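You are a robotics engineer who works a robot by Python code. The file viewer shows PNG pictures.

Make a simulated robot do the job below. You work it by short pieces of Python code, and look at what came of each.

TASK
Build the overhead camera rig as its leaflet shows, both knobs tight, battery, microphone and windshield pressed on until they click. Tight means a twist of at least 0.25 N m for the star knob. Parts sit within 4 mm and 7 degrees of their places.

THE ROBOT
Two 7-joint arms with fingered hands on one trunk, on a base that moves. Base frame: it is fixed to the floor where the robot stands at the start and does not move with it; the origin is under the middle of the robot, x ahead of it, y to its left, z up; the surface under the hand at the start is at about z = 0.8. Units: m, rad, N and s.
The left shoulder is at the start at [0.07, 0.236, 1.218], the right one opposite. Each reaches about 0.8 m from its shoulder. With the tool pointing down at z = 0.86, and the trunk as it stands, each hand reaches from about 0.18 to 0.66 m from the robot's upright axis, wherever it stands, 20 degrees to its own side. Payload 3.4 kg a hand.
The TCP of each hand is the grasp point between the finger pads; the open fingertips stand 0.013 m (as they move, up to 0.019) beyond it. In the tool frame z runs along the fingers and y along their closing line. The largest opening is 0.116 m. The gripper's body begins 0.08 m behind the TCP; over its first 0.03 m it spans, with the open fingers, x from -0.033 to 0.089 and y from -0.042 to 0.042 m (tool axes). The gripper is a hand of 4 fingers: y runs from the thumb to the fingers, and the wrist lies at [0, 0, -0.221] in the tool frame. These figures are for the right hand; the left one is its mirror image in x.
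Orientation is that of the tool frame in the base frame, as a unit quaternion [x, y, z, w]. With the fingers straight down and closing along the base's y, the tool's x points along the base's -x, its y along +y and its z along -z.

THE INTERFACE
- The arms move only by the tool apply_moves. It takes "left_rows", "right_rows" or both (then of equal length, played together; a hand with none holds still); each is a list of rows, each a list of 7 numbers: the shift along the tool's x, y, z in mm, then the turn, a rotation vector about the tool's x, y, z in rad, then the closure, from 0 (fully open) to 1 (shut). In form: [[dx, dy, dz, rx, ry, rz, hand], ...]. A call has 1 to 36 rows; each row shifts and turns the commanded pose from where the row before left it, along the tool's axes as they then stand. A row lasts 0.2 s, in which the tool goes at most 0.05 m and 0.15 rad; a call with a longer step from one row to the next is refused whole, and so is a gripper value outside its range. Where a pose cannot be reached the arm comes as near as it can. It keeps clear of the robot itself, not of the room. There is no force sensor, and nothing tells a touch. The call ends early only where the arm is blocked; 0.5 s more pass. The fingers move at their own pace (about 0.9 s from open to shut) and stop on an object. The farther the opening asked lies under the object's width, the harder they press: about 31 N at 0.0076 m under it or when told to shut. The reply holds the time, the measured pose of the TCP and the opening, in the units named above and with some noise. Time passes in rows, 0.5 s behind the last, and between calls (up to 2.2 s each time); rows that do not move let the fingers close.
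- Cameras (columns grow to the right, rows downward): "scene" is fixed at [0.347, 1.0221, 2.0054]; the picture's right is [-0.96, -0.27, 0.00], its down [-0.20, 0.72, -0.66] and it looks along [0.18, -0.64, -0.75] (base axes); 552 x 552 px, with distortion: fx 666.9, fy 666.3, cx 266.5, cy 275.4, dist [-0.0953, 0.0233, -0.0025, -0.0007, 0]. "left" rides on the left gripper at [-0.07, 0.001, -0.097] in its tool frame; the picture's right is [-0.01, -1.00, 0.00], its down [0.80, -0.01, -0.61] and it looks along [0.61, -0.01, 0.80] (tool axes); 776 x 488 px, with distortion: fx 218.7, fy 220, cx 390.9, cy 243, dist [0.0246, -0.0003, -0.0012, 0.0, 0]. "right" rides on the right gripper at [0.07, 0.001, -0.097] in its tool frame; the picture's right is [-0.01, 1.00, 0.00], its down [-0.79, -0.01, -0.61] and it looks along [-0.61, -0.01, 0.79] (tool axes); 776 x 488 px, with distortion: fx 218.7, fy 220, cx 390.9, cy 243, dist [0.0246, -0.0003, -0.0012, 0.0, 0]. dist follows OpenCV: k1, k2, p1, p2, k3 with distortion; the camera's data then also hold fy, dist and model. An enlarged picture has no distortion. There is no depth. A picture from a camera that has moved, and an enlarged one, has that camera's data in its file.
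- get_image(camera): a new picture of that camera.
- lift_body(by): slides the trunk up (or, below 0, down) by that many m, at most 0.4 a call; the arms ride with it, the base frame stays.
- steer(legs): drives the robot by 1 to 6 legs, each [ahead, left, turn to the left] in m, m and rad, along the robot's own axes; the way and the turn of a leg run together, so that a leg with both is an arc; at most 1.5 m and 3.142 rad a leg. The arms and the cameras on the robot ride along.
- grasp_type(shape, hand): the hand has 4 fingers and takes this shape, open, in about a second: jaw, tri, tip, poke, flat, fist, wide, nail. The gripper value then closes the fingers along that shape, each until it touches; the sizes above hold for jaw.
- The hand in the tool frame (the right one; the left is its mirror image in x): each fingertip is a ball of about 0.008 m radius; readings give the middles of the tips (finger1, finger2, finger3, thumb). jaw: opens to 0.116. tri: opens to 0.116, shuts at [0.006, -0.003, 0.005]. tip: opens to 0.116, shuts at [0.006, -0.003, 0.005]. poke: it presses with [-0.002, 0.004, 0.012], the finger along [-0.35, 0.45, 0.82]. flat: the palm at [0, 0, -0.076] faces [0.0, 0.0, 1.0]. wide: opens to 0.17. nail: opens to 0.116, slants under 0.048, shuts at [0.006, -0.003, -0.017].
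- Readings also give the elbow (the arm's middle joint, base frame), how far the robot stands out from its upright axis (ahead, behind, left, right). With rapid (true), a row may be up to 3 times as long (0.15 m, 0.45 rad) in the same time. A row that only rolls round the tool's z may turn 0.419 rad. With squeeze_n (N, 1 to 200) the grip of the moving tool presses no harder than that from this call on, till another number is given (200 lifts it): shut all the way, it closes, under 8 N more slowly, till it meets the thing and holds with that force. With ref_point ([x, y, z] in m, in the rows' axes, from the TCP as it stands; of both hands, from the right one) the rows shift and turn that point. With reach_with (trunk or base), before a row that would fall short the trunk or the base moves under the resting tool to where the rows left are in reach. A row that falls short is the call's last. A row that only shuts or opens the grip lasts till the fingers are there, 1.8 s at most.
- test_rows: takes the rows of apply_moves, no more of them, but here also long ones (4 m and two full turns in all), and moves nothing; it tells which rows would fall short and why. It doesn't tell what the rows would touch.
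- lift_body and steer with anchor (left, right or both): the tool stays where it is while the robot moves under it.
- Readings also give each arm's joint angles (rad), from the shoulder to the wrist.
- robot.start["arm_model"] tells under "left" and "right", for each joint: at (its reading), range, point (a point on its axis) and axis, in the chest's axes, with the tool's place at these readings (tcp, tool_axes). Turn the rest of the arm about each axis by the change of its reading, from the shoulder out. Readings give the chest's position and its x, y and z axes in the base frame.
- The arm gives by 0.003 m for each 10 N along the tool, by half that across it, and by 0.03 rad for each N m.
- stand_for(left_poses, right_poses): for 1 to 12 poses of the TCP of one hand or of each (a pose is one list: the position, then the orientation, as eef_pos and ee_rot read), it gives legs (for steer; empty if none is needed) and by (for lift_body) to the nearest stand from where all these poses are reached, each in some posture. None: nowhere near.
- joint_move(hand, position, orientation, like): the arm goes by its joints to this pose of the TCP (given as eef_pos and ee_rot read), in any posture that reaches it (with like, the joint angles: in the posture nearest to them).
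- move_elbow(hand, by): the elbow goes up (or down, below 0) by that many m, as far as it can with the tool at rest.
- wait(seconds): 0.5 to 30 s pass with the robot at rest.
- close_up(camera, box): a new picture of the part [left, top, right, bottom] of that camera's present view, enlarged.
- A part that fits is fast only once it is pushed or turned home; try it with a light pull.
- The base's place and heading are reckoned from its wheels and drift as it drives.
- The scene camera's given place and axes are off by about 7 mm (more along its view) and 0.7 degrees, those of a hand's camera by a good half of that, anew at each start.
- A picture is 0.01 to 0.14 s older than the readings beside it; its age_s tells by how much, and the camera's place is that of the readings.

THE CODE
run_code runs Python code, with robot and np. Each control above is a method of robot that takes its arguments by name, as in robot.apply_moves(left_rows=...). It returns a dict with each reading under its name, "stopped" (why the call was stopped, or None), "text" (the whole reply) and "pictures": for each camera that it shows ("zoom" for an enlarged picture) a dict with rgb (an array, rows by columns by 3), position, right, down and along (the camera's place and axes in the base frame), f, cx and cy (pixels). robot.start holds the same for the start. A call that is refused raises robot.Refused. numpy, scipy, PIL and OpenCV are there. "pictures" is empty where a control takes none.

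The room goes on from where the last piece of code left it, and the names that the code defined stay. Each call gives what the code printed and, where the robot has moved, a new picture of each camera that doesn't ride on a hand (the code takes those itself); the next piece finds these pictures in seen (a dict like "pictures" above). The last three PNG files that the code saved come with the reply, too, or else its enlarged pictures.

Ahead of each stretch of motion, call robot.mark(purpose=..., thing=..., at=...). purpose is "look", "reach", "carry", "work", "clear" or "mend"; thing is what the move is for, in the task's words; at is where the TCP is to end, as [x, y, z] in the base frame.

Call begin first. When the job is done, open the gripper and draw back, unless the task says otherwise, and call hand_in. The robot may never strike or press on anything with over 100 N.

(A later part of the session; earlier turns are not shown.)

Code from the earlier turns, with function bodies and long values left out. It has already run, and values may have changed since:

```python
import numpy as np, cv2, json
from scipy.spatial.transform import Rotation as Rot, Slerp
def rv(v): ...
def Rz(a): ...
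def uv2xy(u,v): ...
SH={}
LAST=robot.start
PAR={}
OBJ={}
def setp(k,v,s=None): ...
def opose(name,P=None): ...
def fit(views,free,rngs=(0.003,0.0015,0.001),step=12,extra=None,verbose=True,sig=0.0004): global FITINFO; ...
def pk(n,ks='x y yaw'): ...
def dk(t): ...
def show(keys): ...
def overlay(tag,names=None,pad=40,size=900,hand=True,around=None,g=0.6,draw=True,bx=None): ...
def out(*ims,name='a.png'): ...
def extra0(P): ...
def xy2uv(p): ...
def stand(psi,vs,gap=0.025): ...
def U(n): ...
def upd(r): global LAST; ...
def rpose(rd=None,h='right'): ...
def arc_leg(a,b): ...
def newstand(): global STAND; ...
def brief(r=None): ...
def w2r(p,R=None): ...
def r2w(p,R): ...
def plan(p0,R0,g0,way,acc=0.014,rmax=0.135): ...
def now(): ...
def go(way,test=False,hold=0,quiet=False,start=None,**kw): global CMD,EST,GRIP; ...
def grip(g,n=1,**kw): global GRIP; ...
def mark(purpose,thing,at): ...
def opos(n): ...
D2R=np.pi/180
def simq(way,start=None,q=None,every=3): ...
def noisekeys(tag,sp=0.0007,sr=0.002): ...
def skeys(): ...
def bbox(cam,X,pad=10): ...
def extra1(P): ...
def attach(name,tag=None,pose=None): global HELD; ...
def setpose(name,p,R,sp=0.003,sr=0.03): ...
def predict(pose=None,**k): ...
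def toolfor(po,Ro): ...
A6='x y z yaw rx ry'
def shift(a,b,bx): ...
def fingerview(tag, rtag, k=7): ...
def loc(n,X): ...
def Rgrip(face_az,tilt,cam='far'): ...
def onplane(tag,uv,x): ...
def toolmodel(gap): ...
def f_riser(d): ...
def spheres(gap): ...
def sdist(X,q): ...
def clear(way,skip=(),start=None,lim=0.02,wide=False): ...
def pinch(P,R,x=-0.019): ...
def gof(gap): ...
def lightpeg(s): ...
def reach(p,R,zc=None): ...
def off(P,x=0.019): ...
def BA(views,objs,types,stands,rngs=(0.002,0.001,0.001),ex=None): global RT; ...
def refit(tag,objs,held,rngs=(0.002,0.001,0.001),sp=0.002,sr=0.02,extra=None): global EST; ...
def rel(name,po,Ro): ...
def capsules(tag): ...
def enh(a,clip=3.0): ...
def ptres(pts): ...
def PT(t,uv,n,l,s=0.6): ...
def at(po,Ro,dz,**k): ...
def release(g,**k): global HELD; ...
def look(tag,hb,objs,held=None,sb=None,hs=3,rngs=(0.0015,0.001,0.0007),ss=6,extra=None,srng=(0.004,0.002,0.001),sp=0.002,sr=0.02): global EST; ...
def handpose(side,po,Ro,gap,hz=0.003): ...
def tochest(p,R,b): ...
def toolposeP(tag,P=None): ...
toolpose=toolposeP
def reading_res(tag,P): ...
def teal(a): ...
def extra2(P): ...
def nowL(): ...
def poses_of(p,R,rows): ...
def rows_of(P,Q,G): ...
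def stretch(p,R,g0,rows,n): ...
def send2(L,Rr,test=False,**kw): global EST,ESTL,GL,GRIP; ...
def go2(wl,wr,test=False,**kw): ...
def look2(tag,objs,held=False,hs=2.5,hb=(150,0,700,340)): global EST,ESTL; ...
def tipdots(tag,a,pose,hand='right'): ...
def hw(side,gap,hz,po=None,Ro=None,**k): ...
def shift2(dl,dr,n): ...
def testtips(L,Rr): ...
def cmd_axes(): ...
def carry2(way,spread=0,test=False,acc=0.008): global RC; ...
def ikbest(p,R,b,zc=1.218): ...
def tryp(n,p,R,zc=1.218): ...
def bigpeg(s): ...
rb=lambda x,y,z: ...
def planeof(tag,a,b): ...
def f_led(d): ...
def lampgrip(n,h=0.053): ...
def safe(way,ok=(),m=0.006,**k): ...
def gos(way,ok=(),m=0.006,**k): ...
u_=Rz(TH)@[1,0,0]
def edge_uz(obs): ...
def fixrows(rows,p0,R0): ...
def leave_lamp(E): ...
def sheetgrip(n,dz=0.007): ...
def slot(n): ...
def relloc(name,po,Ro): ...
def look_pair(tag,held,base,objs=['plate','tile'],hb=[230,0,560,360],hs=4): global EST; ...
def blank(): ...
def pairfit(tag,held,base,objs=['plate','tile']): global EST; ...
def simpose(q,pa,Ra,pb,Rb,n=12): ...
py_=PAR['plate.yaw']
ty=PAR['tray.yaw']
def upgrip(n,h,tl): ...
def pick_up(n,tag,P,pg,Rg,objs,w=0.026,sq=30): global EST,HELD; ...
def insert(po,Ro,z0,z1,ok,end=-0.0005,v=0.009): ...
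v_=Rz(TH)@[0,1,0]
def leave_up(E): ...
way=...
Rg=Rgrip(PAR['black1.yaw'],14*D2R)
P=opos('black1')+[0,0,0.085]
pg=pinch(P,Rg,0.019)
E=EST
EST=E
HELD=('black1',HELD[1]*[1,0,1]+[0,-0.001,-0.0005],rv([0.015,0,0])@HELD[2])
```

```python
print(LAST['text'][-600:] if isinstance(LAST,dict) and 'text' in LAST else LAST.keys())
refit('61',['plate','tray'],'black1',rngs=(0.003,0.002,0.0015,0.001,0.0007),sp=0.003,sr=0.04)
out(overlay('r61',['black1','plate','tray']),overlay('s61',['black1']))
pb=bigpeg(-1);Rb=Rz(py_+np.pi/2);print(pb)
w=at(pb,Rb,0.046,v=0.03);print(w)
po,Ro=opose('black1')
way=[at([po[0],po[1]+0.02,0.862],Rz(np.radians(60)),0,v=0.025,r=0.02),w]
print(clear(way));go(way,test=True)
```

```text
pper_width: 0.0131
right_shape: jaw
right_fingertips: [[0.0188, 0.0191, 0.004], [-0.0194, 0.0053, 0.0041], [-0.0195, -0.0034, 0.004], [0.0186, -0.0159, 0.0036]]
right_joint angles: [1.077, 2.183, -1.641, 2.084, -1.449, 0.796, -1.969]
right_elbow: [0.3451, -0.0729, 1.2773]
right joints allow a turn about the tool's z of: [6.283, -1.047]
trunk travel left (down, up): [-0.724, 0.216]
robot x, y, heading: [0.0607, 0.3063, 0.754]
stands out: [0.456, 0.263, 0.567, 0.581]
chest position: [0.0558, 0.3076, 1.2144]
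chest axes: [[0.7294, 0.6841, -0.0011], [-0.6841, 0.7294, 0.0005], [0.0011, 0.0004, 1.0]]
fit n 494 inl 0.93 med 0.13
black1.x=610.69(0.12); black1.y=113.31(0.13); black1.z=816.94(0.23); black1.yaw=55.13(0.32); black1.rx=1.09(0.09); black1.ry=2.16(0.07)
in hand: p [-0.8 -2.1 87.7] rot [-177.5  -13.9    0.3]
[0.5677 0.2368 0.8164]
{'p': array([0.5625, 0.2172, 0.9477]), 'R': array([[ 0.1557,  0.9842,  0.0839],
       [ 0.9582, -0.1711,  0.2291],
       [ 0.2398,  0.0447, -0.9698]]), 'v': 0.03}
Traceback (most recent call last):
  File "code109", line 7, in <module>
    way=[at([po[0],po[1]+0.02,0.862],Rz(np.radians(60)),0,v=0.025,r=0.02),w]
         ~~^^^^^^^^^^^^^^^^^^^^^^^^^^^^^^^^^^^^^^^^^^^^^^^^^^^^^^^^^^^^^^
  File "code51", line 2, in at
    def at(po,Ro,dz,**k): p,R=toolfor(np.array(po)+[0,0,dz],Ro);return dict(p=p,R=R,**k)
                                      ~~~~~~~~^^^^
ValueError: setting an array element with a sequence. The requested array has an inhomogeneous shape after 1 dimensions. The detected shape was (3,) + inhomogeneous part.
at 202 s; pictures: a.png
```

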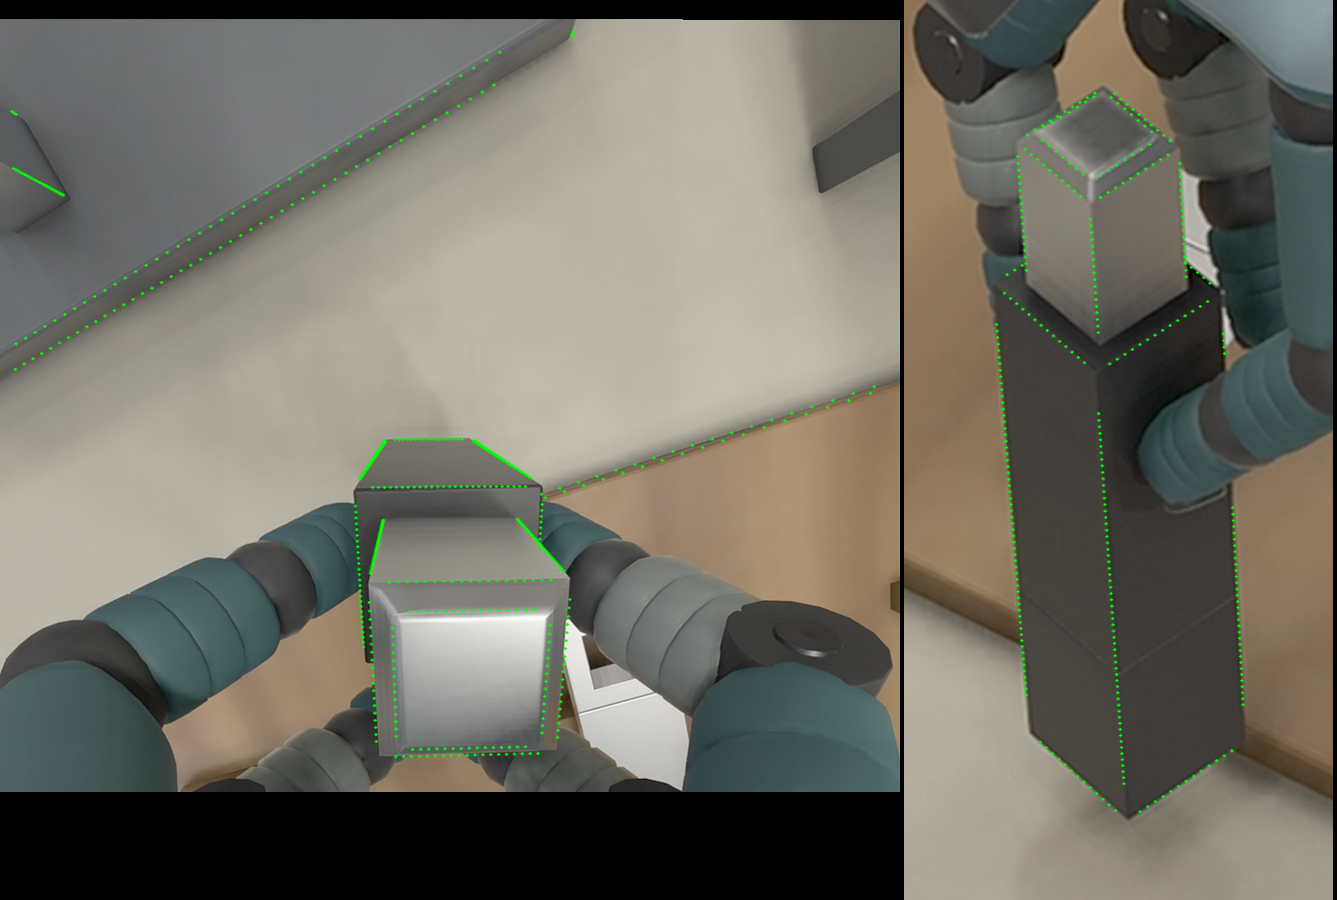

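```python
print(opose('black1'))
po=opos('black1')
way=[at([po[0]-0.005,po[1]+0.02,0.862],Rz(np.radians(60)),0,v=0.022,r=0.02),at(pb,Rb,0.046,v=0.025)]
mark('carry','black upright',way[-1]['p'])
gos(way,ok=['held-tray'],m=0.004)
look('62',[230,0,560,380],['plate','tile'],'black1',sb=bbox('scene',[pb,pb+[0,0,0.2]],22))
rel('black1',pb,Rb)
out(overlay('r62',['black1','plate','tile']),overlay('s62',['black1','plate']))
```

```text
(array([[ 0.5715, -0.8197,  0.0376],
       [ 0.8205,  0.5713, -0.019 ],
       [-0.0059,  0.0418,  0.9991]]), array([0.6107, 0.1133, 0.8169]))
clearance: 8 rows; {'held-tray': (12.3, 1, ''), 'held-plate': (11.2, 7, '')}
drift fix [-1.8  0.7  0.9]
8 rows; err mm [ 1.4 -0.4 -0.5] deg [ 0.21  0.13 -0.05]
t 203.9 pos [0.5657, 0.2211, 0.9472] q [0.757, 0.641, 0.107, -0.063] w 0.0131 j [1.068, 2.053, -1.403, 2.323, -1.541, 0.965, -1.955] el [0.3815, -0.063, 1.2677] base [0.0607, 0.3063, 0.754] cz 1.2175
fit n 606 inl 1.0 med 0.17
black1.x=569.76(0.10); black1.y=237.49(0.12); black1.z=862.53(0.26); black1.yaw=80.46(0.30); black1.rx=0.31(0.09); black1.ry=0.32(0.06)
in hand: p [-1.  -2.3 88. ] rot [-177.2  -13.9   -0.4]
{'r:plate': (155, 1.0), 'r:tile': (97, 0.99), 'r:black1': (217, 1.0), 's:black1': (137, 1.0)}
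noise [-0.9  0.9 -0.7  1.8  0.   0.4] tool [0.565  0.2174 0.9481]
black1 vs place: mm [ 2.09  0.66 46.18] deg [0.32 0.32 0.64]
at 204 s; pictures: scene, a.png
```

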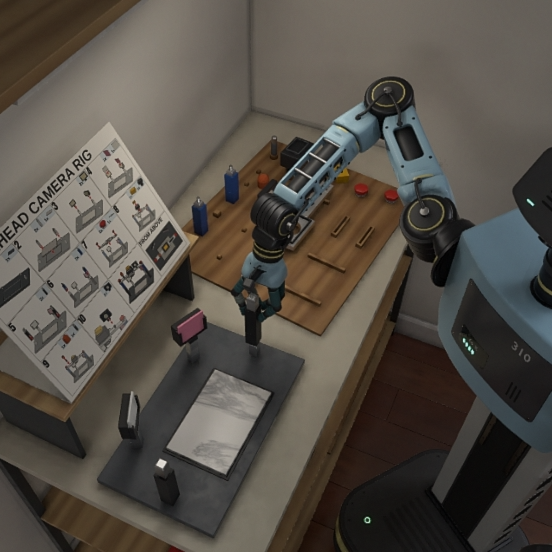

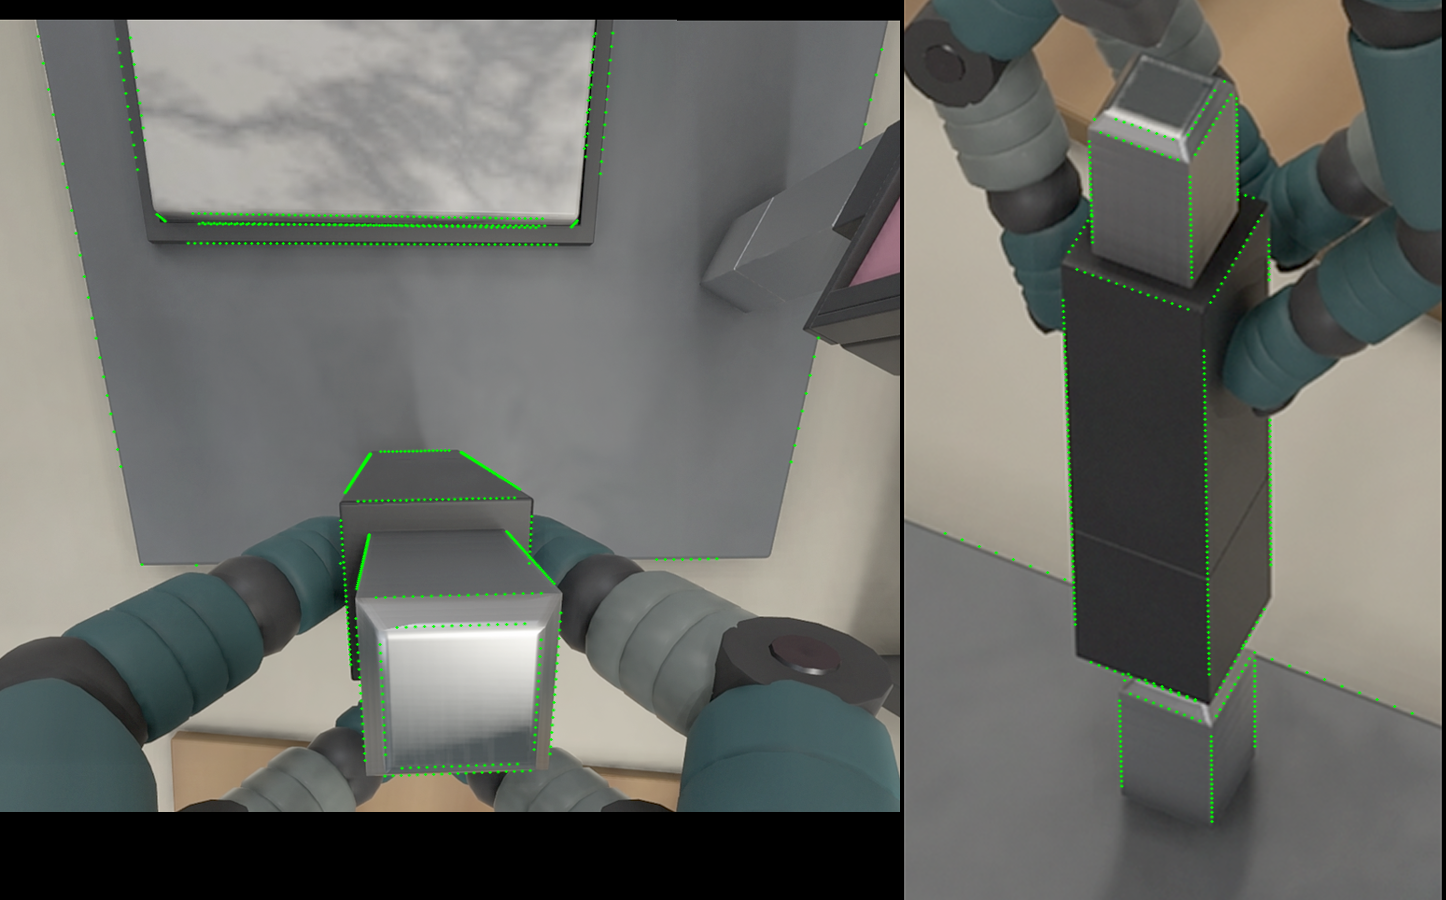

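```python
mark('carry','black upright',at(pb,Rb,0)['p'])
insert(pb,Rb,0.040,0.029,['held-plate'])
look('63',[230,0,560,380],['plate','tile'],'black1',sb=bbox('scene',[pb,pb+[0,0,0.17]],22))
rel('black1',pb,Rb)
out(overlay('r63',['black1','plate','tile']),overlay('s63',['black1','plate']))
```

```text
clearance: 9 rows; {'held-plate': (-0.5, 9, '')}
9 rows; err mm [-3.1 -1.  -0.1] deg [-0.08 -0.24  0.14]
t 206.1 pos [0.5609, 0.2205, 0.9014] q [0.76, 0.638, 0.109, -0.058] w 0.0132 j [0.991, 1.984, -1.499, 2.295, -1.688, 0.827, -1.873] el [0.3983, -0.0541, 1.2647] base [0.0607, 0.3063, 0.754] cz 1.2176
fit n 589 inl 0.98 med 0.17
black1.x=567.87(0.10); black1.y=236.64(0.11); black1.z=816.97(0.24); black1.yaw=80.63(0.31); black1.rx=0.37(0.10); black1.ry=-0.49(0.06)
in hand: p [-0.8 -2.  88.3] rot [-177.3  -13.4   -1.1]
{'r:plate': (136, 0.98), 'r:tile': (105, 0.94), 'r:black1': (217, 1.0), 's:black1': (131, 0.99)}
noise [ 1.   0.   0.8  1.4 -0.2 -0.2] tool [0.562  0.2168 0.9029]
black1 vs place: mm [ 0.2  -0.19  0.62] deg [ 0.37 -0.49  0.81]
at 206 s; pictures: scene, a.png
```

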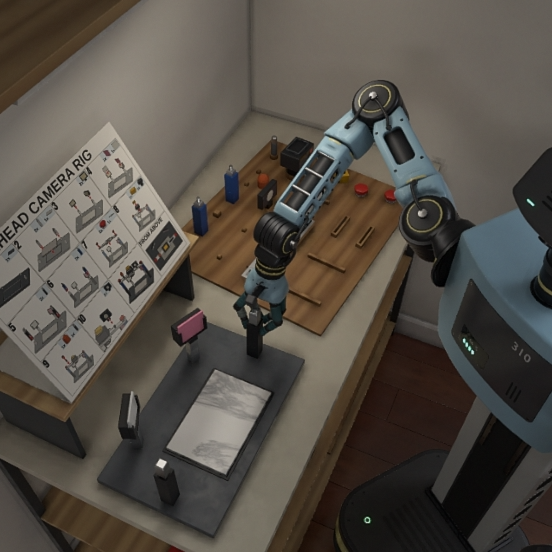

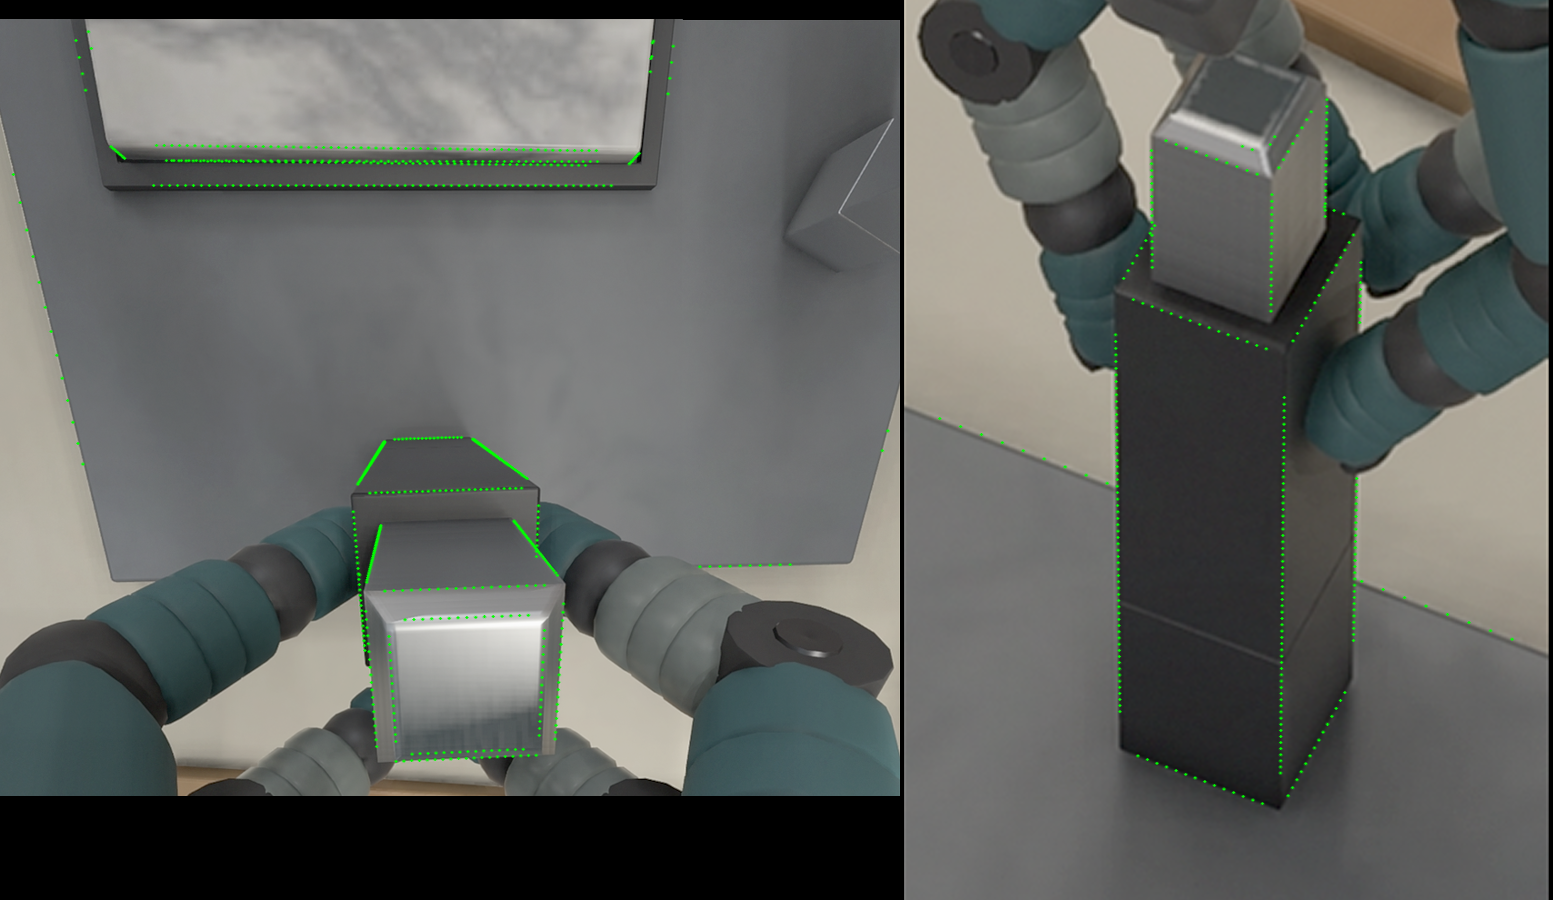

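```python
E=EST
for n,tl in [('blue2',15),('blue2',20),('blue1',22),('blue1',26)]:
    P,pg,Rg=upgrip(n,0.065,tl);print(n,tl,pg,reach(pg,Rg),reach(pg+[0,0,0.06],Rg))
for s in (1,-1):
    for tl in (15,22):
        Rg=Rgrip(py_+np.pi/2,tl*D2R);P=bigpeg(s)+[0,0,0.110+0.065+0.045];pg=pinch(P,Rg,0.019);print(s,tl,pg,reach(pg,Rg),reach(pg-[0,0,0.045],Rg))
P,pg,Rg=upgrip('blue2',0.065,15)
H0=HELD;HELD=None
way=leave_up(E)+[dict(p=(E[0]+pg)/2+[-0.0,-0.02,0.075],R=Rgrip((ty+py_+np.pi/2)/2,15*D2R),v=0.04,r=0.04),dict(p=pg+[0,0,0.062],R=Rg,v=0.035)]
print(clear(way));go(way,test=True);print(simq(way))
HELD=H0;blank()
```

```text
blue2 15 [ 0.778  -0.082   0.8731] 0.534 0.523
blue2 20 [ 0.778  -0.082   0.8714] 0.519 0.506
blue1 22 [ 0.7367 -0.2156  0.8707] 0.556 0.544
blue1 26 [ 0.7369 -0.2157  0.8694] 0.546 0.533
1 15 [0.6277 0.5712 1.0363] 0.488 0.488
1 22 [0.6278 0.5714 1.0339] 0.468 0.468
-1 15 [0.5642 0.2175 1.0363] 0.29 0.289
-1 22 [0.5642 0.2176 1.0339] 0.287 0.288
clearance: 17 rows; {'black1': (-14.9, 1, [19.0, 8.0, 5.0]), 'blue2': (4.2, 17, [19.0, 8.0, 5.0])}
{'black1': (np.float64(-0.014906534751113747), 1, [19.0, 8.0, 5.0]), 'blue2': (np.float64(0.004150102101491762), 17, [19.0, 8.0, 5.0])}
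drift fix [-2.1 -0.4 -1.2]
17 rows: every row is in reach
right fingertips at the last pose, as now bent (base frame): [[0.793, -0.101, 0.936], [0.762, -0.077, 0.926], [0.765, -0.069, 0.926], [0.802, -0.068, 0.937]]
3 [0.561 0.184 0.941] [ 1.04  2.14 -1.45  2.32 -1.52  0.9  -2.04] el [ 0.36 -0.07  1.28] 0.0
6 [0.608 0.124 0.952] [ 1.06  2.2  -1.46  2.15 -1.42  0.9  -1.91] el [ 0.34 -0.07  1.29] 0.0
9 [0.662 0.058 0.96 ] [ 1.05  2.17 -1.46  1.9  -1.35  0.92 -1.73] el [ 0.35 -0.07  1.29] 0.0
12 [ 0.713 -0.004  0.952] [ 1.02  2.06 -1.46  1.62 -1.35  0.92 -1.49] el [ 0.38 -0.06  1.27] 0.0
15 [ 0.763 -0.064  0.939] [ 0.98  1.87 -1.45  1.25 -1.34  0.96 -1.27] el [ 0.42 -0.05  1.25] 0.0
17 [ 0.778 -0.082  0.935] [ 0.98  1.8  -1.44  1.1  -1.33  0.99 -1.22] el [ 0.44 -0.04  1.24] 0.0
[ 0.9755  1.797  -1.4396  1.0996 -1.3325  0.9885 -1.2228]
at 206 s; pictures: scene, a.png
```

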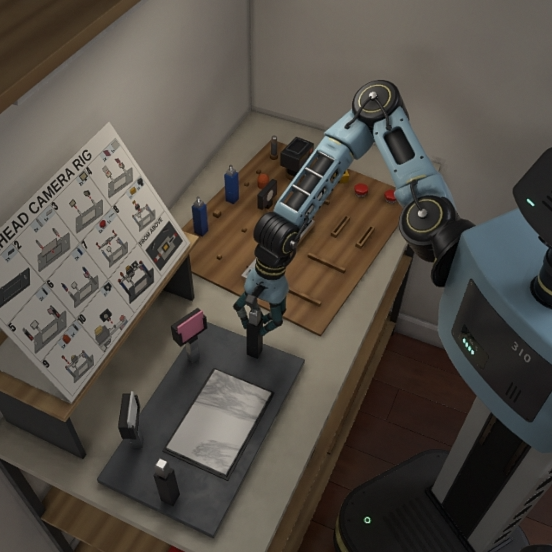

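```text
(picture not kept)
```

```python
mark('clear','black upright',E[0]+[0,0,0.04])
release(gof(0.042),n=2);EST=E;setpose('black1',pb,Rb)
P,pg,Rg=upgrip('blue2',0.065,16)
mark('reach','blue upright',pg)
way=leave_up(E)+[dict(p=(E[0]+pg)/2+[-0.0,-0.02,0.075],R=Rgrip((ty+py_+np.pi/2)/2,15*D2R),v=0.04,r=0.04),dict(p=pg+[-0.004,0,0.055],R=Rg,v=0.035)]
gos(way,ok=['black1'],m=0.004)
look('64',[230,0,560,380],['tray','blue2'],sb=bbox('scene',[opos('blue2'),opos('blue2')+[0,0,0.15],opos('blue1')],25))
off(P)
out(overlay('r64',['blue2','tray','blue1']),overlay('s64',['blue2','blue1']))
```

```text
w 0.0418 tips [[0.0199, 0.0301, 0.0048], [-0.0184, 0.0291, 0.0051], [-0.0188, -0.0294, 0.0053], [0.0192, -0.0297, 0.0045]] pos [0.5619, 0.2213, 0.901]
clearance: 17 rows; {'black1': (5.7, 1, [19.0, 29.0, 5.0]), 'blue2': (15.9, 16, [19.0, 29.0, 5.0])}
drift fix [-3.1 -0.7 -1.2]
17 rows; err mm [ 1.8  1.1 -1.5] deg [-0.14 -0.03 -0.14]
t 212.3 pos [0.7782, -0.0761, 0.9263] q [0.979, -0.148, 0.138, 0.022] w 0.0419 j [0.979, 1.824, -1.484, 1.152, -1.337, 0.93, -1.194] el [0.4327, -0.0391, 1.2436] base [0.0607, 0.3063, 0.754] cz 1.2181
{'r:tray': (42, 1.0), 'r:blue2': (192, 0.97)}
noise [ 2.8  0.3 -1.1  0.7 -0.6 -0.4] tool [ 0.7757 -0.0812  0.9266]
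pinch offset (tool axes, mm) [-12.7  -0.   52.4]
at 212 s; pictures: scene, a.png
```

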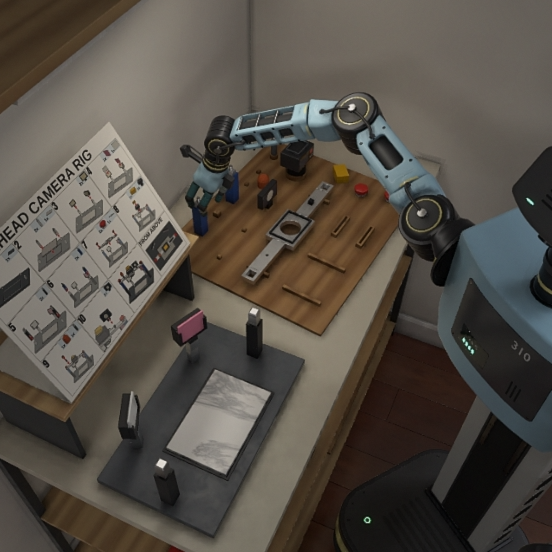

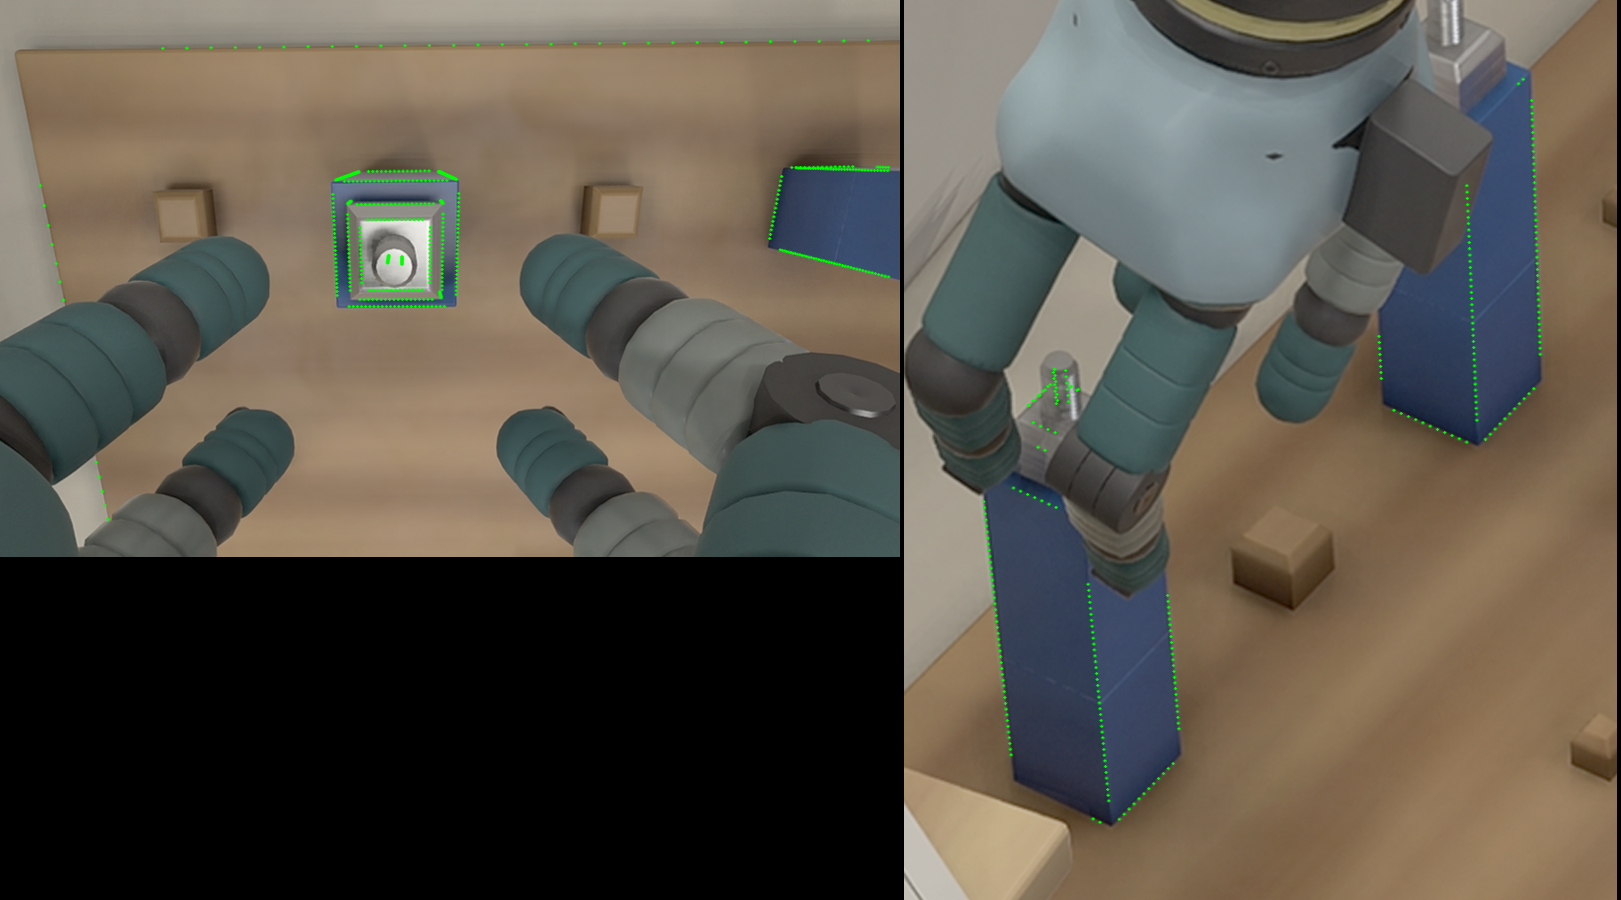

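```python
setp('Blue:sd',0.0068,0.001);setp('Blue:H',0.120,0.003)
fit({'r64':['blue2'],'s64':['blue2','blue1']},['Blue:sd','Blue:H'],rngs=(0.002,0.001,0.0006));show(['Blue:sd','Blue:H'])
gos([dict(p=pg,v=0.018)],ok=['blue2'],m=0.004)
look('65',[250,40,560,340],['tray','blue2'],hs=3);off(P)
E=EST;grip(1.0);EST=E;attach('blue2',pose=E);HELD=('blue2',HELD[1]*[1,0,1]+[0,-0.0015,0.0003],rv([0.03,0,0])@HELD[2])
mark('carry','blue upright',bigpeg(1)+[0,0,0.175])
gos([dict(p=E[0]+[0,0,0.036],v=0.012)],ok=['blue2','held-tray'],m=0.002)
look('66',[230,0,560,380],['tray','blue1'],'blue2',sb=bbox('scene',[opos('blue2'),opos('blue2')+[0,0,0.16]],25),rngs=(0.003,0.002,0.001,0.0007),sp=0.003,sr=0.04)
out(overlay('r66',['blue2','tray']),overlay('s66',['blue2']))
```

```text
fit n 305 inl 0.99 med 0.21
Blue:sd=7.65(0.25); Blue:H=120.00(3.00)
clearance: 4 rows; {'blue2': (5.5, 2, [19.0, 29.0, 5.0])}
4 rows; err mm [-0.9 -0.8  0.4] deg [-0.17  0.2   0.06]
t 213.5 pos [0.7795, -0.078, 0.8732] q [0.979, -0.147, 0.137, 0.023] w 0.0419 j [0.939, 1.716, -1.604, 1.045, -1.225, 0.794, -1.246] el [0.4522, -0.0264, 1.2232] base [0.0607, 0.3063, 0.754] cz 1.2182
{'r:tray': (26, 1.0), 'r:blue2': (194, 1.0)}
noise [ 0.9 -0.1 -1.2  0.7 -0.  -0.5] tool [ 0.7779 -0.0826  0.8734]
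pinch offset (tool axes, mm) [-0.3 -0.6  0.6]
w 0.0161 tips [[0.0191, 0.0211, 0.0042], [-0.0191, 0.0108, 0.0049], [-0.0183, -0.0084, 0.0046], [0.0193, -0.0199, 0.0058]] pos [0.7794, -0.0779, 0.8734]
in hand: p [ 0.7 -0.9 68.1] rot [-179.8  -16.1    0.1]
clearance: 4 rows; {'held-tray': (2.3, 1, '')}
4 rows; err mm [-0.2 -0.8 -0.3] deg [-0.06 -0.01  0.05]
t 216.4 pos [0.7802, -0.0786, 0.9091] q [0.979, -0.147, 0.138, 0.023] w 0.0135 j [1.007, 1.789, -1.539, 1.114, -1.323, 0.901, -1.211] el [0.4334, -0.0343, 1.234] base [0.0607, 0.3063, 0.754] cz 1.2153
fit n 323 inl 0.91 med 0.3
blue2.x=796.58(0.11); blue2.y=-87.48(0.22); blue2.z=842.33(0.26); blue2.yaw=-15.46(0.44); blue2.rx=1.37(0.16); blue2.ry=-0.26(0.11)
in hand: p [-0.2 -1.  69.9] rot [-178.   -16.2   -1.9]
{'r:tray': (37, 1.0), 'r:blue1': (48, 1.0), 'r:blue2': (194, 0.82), 's:blue2': (44, 0.95)}
noise [ 2.4 -1.   1.1  0.5  0.2 -0.5] tool [ 0.778  -0.0826  0.9095]
at 216 s; pictures: scene, a.png
```

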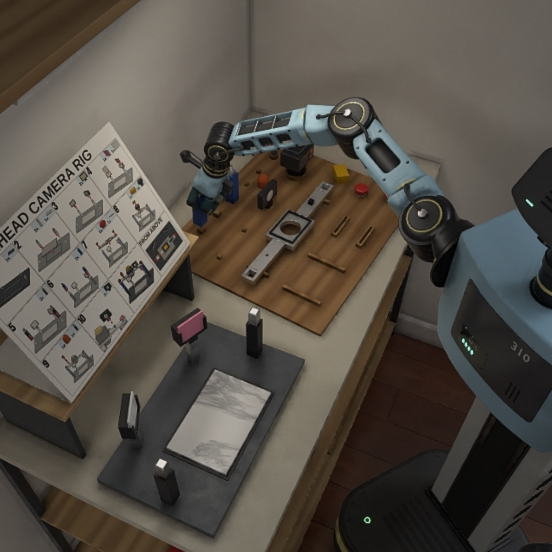

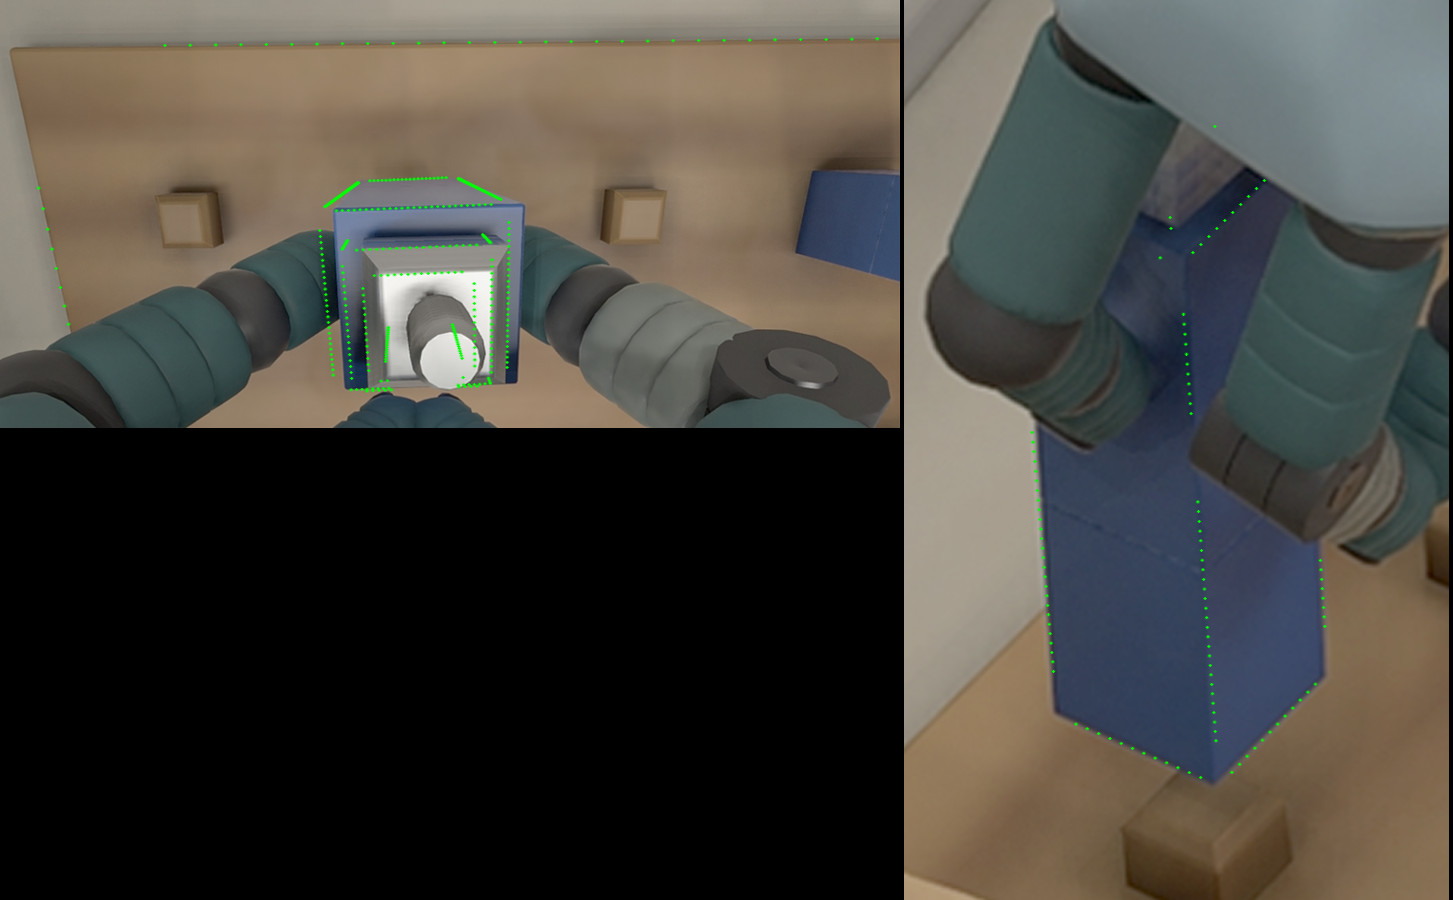

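```python
def multi(tag,objs,held,cands,**k):
    global HELD
    H=HELD;best=None
    for dp,dr in cands:
        HELD=(H[0],H[1]+np.array(dp),rv(dr)@H[2])
        import io,contextlib
        with contextlib.redirect_stdout(io.StringIO()): refit(tag,objs,held,**k)
        b=FITINFO['blocks'];sc=sum(v[0]*v[1] for kk,v in b.items() if kk[1]==held)
        print(dp,dr,round(sc,1),{kk[0][0]:v for kk,v in b.items() if kk[1]==held})
        if best is None or sc>best[0]: best=(sc,HELD)
    HELD=best[1];refit(tag,objs,held,rngs=(0.001,0.0006))
multi('66',['tray','blue1'],'blue2',[([0,0,0],[0,0,0]),([0,0.0005,0],[0.015,0,0]),([0,-0.0005,0],[0.03,0,0])],rngs=(0.0015,0.001,0.0007))
out(overlay('r66',['blue2','tray']),overlay('s66',['blue2']))
pt=bigpeg(1)+[0,0,0.110];Rb=Rz(py_+np.pi/2)
po=opos('blue2')
way=[at(np.r_[po[:2]-0.04*u_[:2]+0.015*v_[:2],0.90],Rz(ty+0.15),0,v=0.03,r=0.03),at(np.r_[uv2xy(0.57,0.26),0.985],Rz(py_+0.9),0,v=0.04,r=0.05),at(np.r_[uv2xy(0.53,0.55),0.985],Rb,0,v=0.04,r=0.04),at(pt,Rb,0.046,v=0.025)]
print(clear(way));go(way,test=True);simq(way)
```

```text
[0, 0, 0] [0, 0, 0] 200.9 {'r': (194, 0.82), 's': (44, 0.95)}
[0, 0.0005, 0] [0.015, 0, 0] 238.1 {'r': (195, 1.0), 's': (44, 0.98)}
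[0, -0.0005, 0] [0.03, 0, 0] 238.1 {'r': (195, 1.0), 's': (44, 0.98)}
fit n 324 inl 1.0 med 0.19
blue2.x=796.72(0.10); blue2.y=-86.90(0.20); blue2.z=842.43(0.23); blue2.yaw=-16.01(0.36); blue2.rx=2.88(0.13); blue2.ry=-0.68(0.10)
in hand: p [-0.2 -1.7 69.8] rot [-176.6  -16.2   -1.3]
clearance: 24 rows; {'held-black2': (13.9, 24, '')}
{'held-black2': (np.float64(0.013941213406240776), 24, '')}
drift fix [-0.4  0.5 -0.1]
24 rows: every row is in reach
right fingertips at the last pose, as now bent (base frame): [[0.65, 0.591, 1.042], [0.629, 0.558, 1.031], [0.62, 0.56, 1.03], [0.616, 0.598, 1.041]]
3 [ 0.742 -0.058  0.962] [ 1.    2.   -1.41  1.46 -1.47  1.   -1.14] el [ 0.4  -0.06  1.27] 0.0
6 [0.679 0.025 1.002] [ 1.04  2.22 -1.33  1.91 -1.48  1.03 -1.26] el [ 0.34 -0.07  1.29] 0.0
9 [0.614 0.114 1.039] [ 1.1   2.33 -1.21  2.25 -1.41  1.11 -1.42] el [ 0.31 -0.08  1.3 ] 0.0
12 [0.597 0.224 1.052] [ 1.05  2.07 -1.    2.31 -1.43  1.22 -1.39] el [ 0.38 -0.06  1.28] 0.0
15 [0.606 0.34  1.052] [ 0.98  1.54 -0.81  2.15 -1.6   1.46 -1.39] el [0.48 0.01 1.21] 0.0
18 [0.614 0.442 1.051] [ 1.08  1.08 -0.84  1.88 -1.77  1.64 -1.52] el [0.53 0.11 1.16] 0.0
21 [0.62  0.514 1.045] [ 1.18  0.82 -0.92  1.65 -1.9   1.66 -1.52] el [0.54 0.18 1.15] 0.0
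24 [0.625 0.572 1.039] [ 1.26  0.62 -0.98  1.41 -1.97  1.64 -1.55] el [0.53 0.24 1.16] 0.0
at 216 s; pictures: scene, a.png
```

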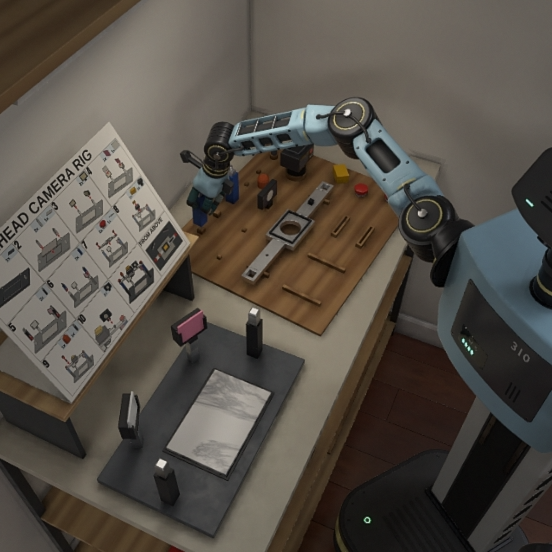

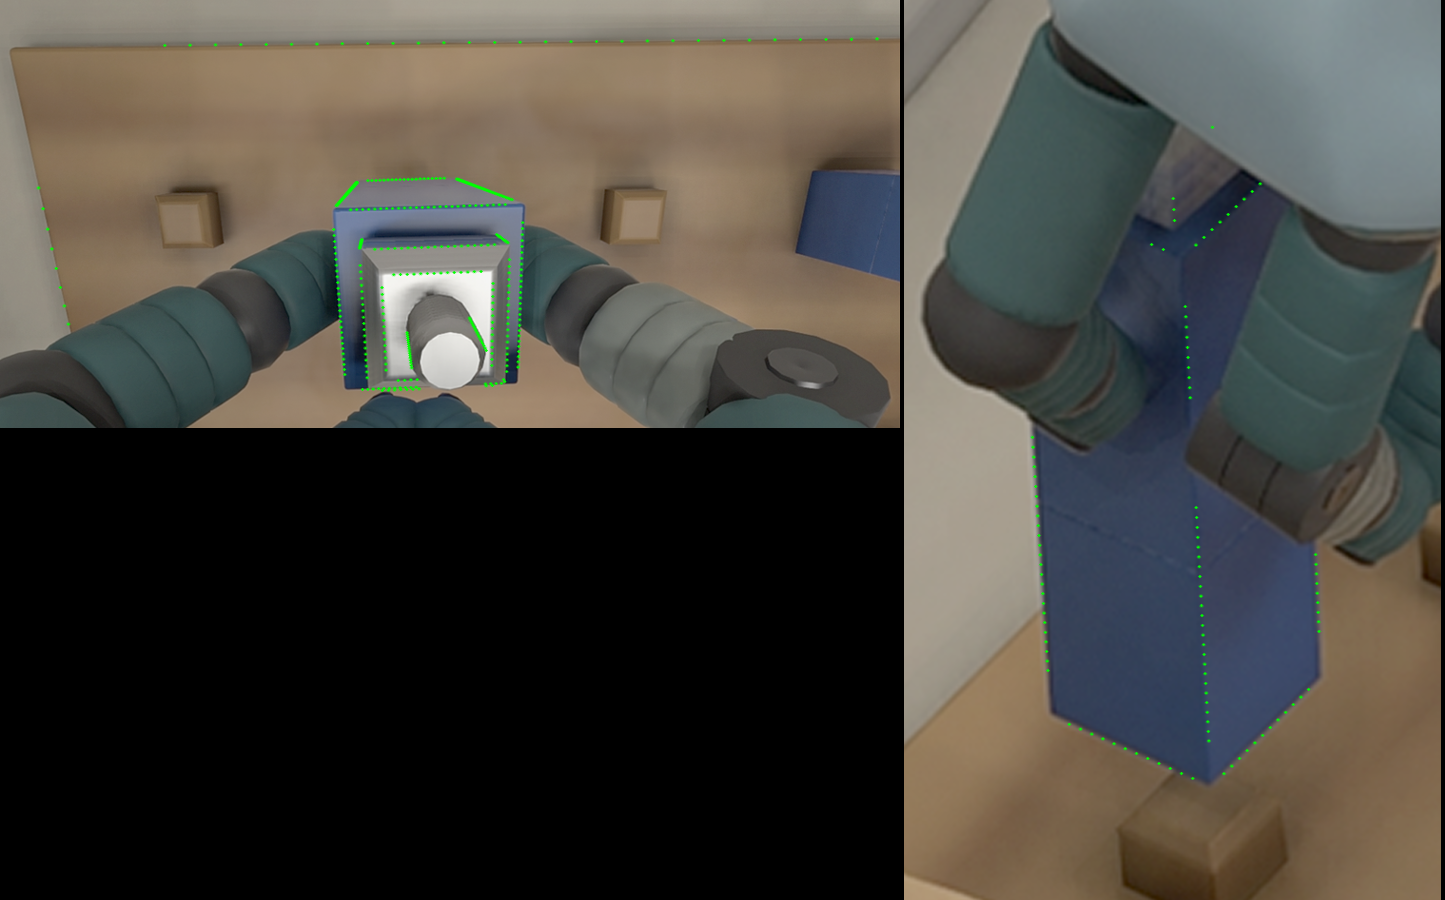

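```python
mark('carry','blue upright',at(pt,Rb,0)['p'])
gos(way,m=0.006)
look('67',[230,0,560,380],['plate','tile'],'blue2',sb=bbox('scene',[pt-[0,0,0.11],pt+[0,0,0.18]],22),srng=(0.005,0.003,0.0015,0.001))
pairfit('67','blue2','black2')
Rk,pk_=opose('black2');rel('blue2',pk_+Rk@[0,0,0.110],Rb)
out(overlay('r67',['blue2','black2','plate','tile']),overlay('s67',['blue2','black2']))
```

```text
clearance: 24 rows; {'held-black2': (13.9, 24, '')}
drift fix [-0.4  0.5 -0.1]
24 rows; err mm [0.9 0.4 1.2] deg [-0.14  0.1   0.03]
t 222.5 pos [0.6273, 0.5768, 1.0406] q [0.763, 0.631, 0.125, -0.069] w 0.0132 j [1.286, 0.649, -1.03, 1.44, -1.927, 1.613, -1.531] el [0.534, 0.2308, 1.1631] base [0.0607, 0.3063, 0.754] cz 1.2158
fit n 578 inl 0.98 med 0.23
blue2.x=633.79(0.14); blue2.y=590.99(0.14); blue2.z=973.17(0.34); blue2.yaw=78.73(0.28); blue2.rx=-0.37(0.09); blue2.ry=-1.03(0.09)
in hand: p [ 0.1 -0.6 69.8] rot [-178.   -16.4   -0.2]
{'r:plate': (168, 0.93), 'r:tile': (60, 0.98), 'r:blue2': (194, 1.0), 's:blue2': (156, 0.99)}
noise [-0.2  2.3  0.7  0.8 -0.6  0.5] tool [0.6271 0.5724 1.0401]
fit n 814 inl 0.98 med 0.23
in hand: p [ 0.1 -0.6 69.8] rot [-178.1  -16.3   -0.1]
black2.x=631.72(0.15); black2.y=590.80(0.17); black2.z=816.44(0.46); black2.yaw=78.91(0.29); black2.rx=0.12(0.10); black2.ry=0.14(0.09)
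blue2 vs place: mm [ 1.87  0.45 46.7 ] deg [-0.34 -1.07 -1.16]
at 222 s; pictures: scene, a.png
```

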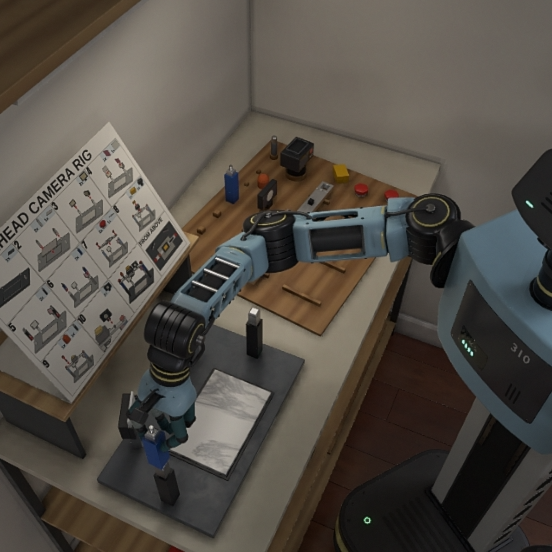

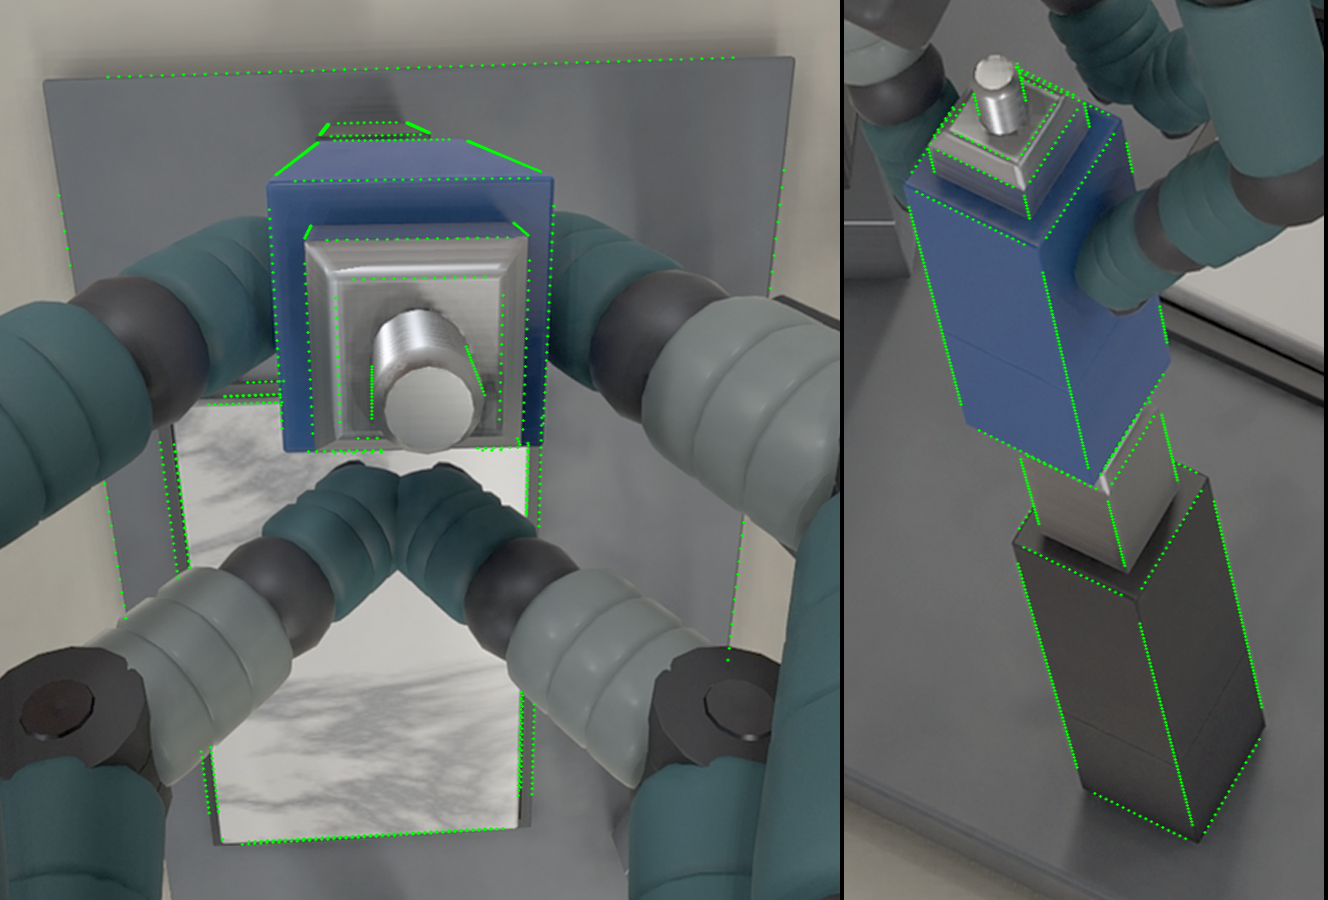

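```python
pt2=pk_+Rk@[0,0,0.110];Rb2=Rz(np.radians(79.2))
insert(pt2,Rb2,0.039,0.028,['held-black2'])
look('68',[230,0,560,380],['plate','tile'],'blue2',sb=bbox('scene',[pt-[0,0,0.11],pt+[0,0,0.14]],22),srng=(0.005,0.003,0.0015,0.001))
pairfit('68','blue2','black2')
Rk,pk_=opose('black2');rel('blue2',pk_+Rk@[0,0,0.110],Rb)
out(overlay('r68',['blue2','black2','plate','tile']),overlay('s68',['blue2','black2']))
```

```text
clearance: 9 rows; {'held-black2': (-0.0, 9, '')}
9 rows; err mm [-0.5 -1.1  1. ] deg [-0.03 -0.33 -0.01]
t 224.6 pos [0.6271, 0.5749, 0.9939] q [0.761, 0.633, 0.122, -0.076] w 0.0132 j [1.203, 0.67, -1.054, 1.445, -1.946, 1.515, -1.548] el [0.5298, 0.2217, 1.1459] base [0.0607, 0.3063, 0.754] cz 1.2159
fit n 594 inl 0.99 med 0.23
blue2.x=632.45(0.13); blue2.y=590.17(0.12); blue2.z=926.89(0.32); blue2.yaw=79.06(0.28); blue2.rx=0.21(0.09); blue2.ry=0.18(0.09)
in hand: p [ 0.3 -1.1 69.7] rot [-177.7  -16.2    0. ]
{'r:plate': (174, 0.97), 'r:tile': (76, 1.0), 'r:blue2': (194, 1.0), 's:blue2': (150, 0.99)}
noise [ 1.2  2.4 -0.2  2.2 -0.2  0.3] tool [0.6273 0.5708 0.9937]
fit n 802 inl 0.99 med 0.18
in hand: p [ 0.3 -1.1 69.8] rot [-177.7  -16.2    0.2]
black2.x=631.67(0.13); black2.y=590.77(0.14); black2.z=816.56(0.43); black2.yaw=78.85(0.27); black2.rx=0.36(0.09); black2.ry=0.40(0.11)
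blue2 vs place: mm [0.06 0.1  0.31] deg [ 0.22  0.17 -0.92]
at 225 s; pictures: scene, a.png
```

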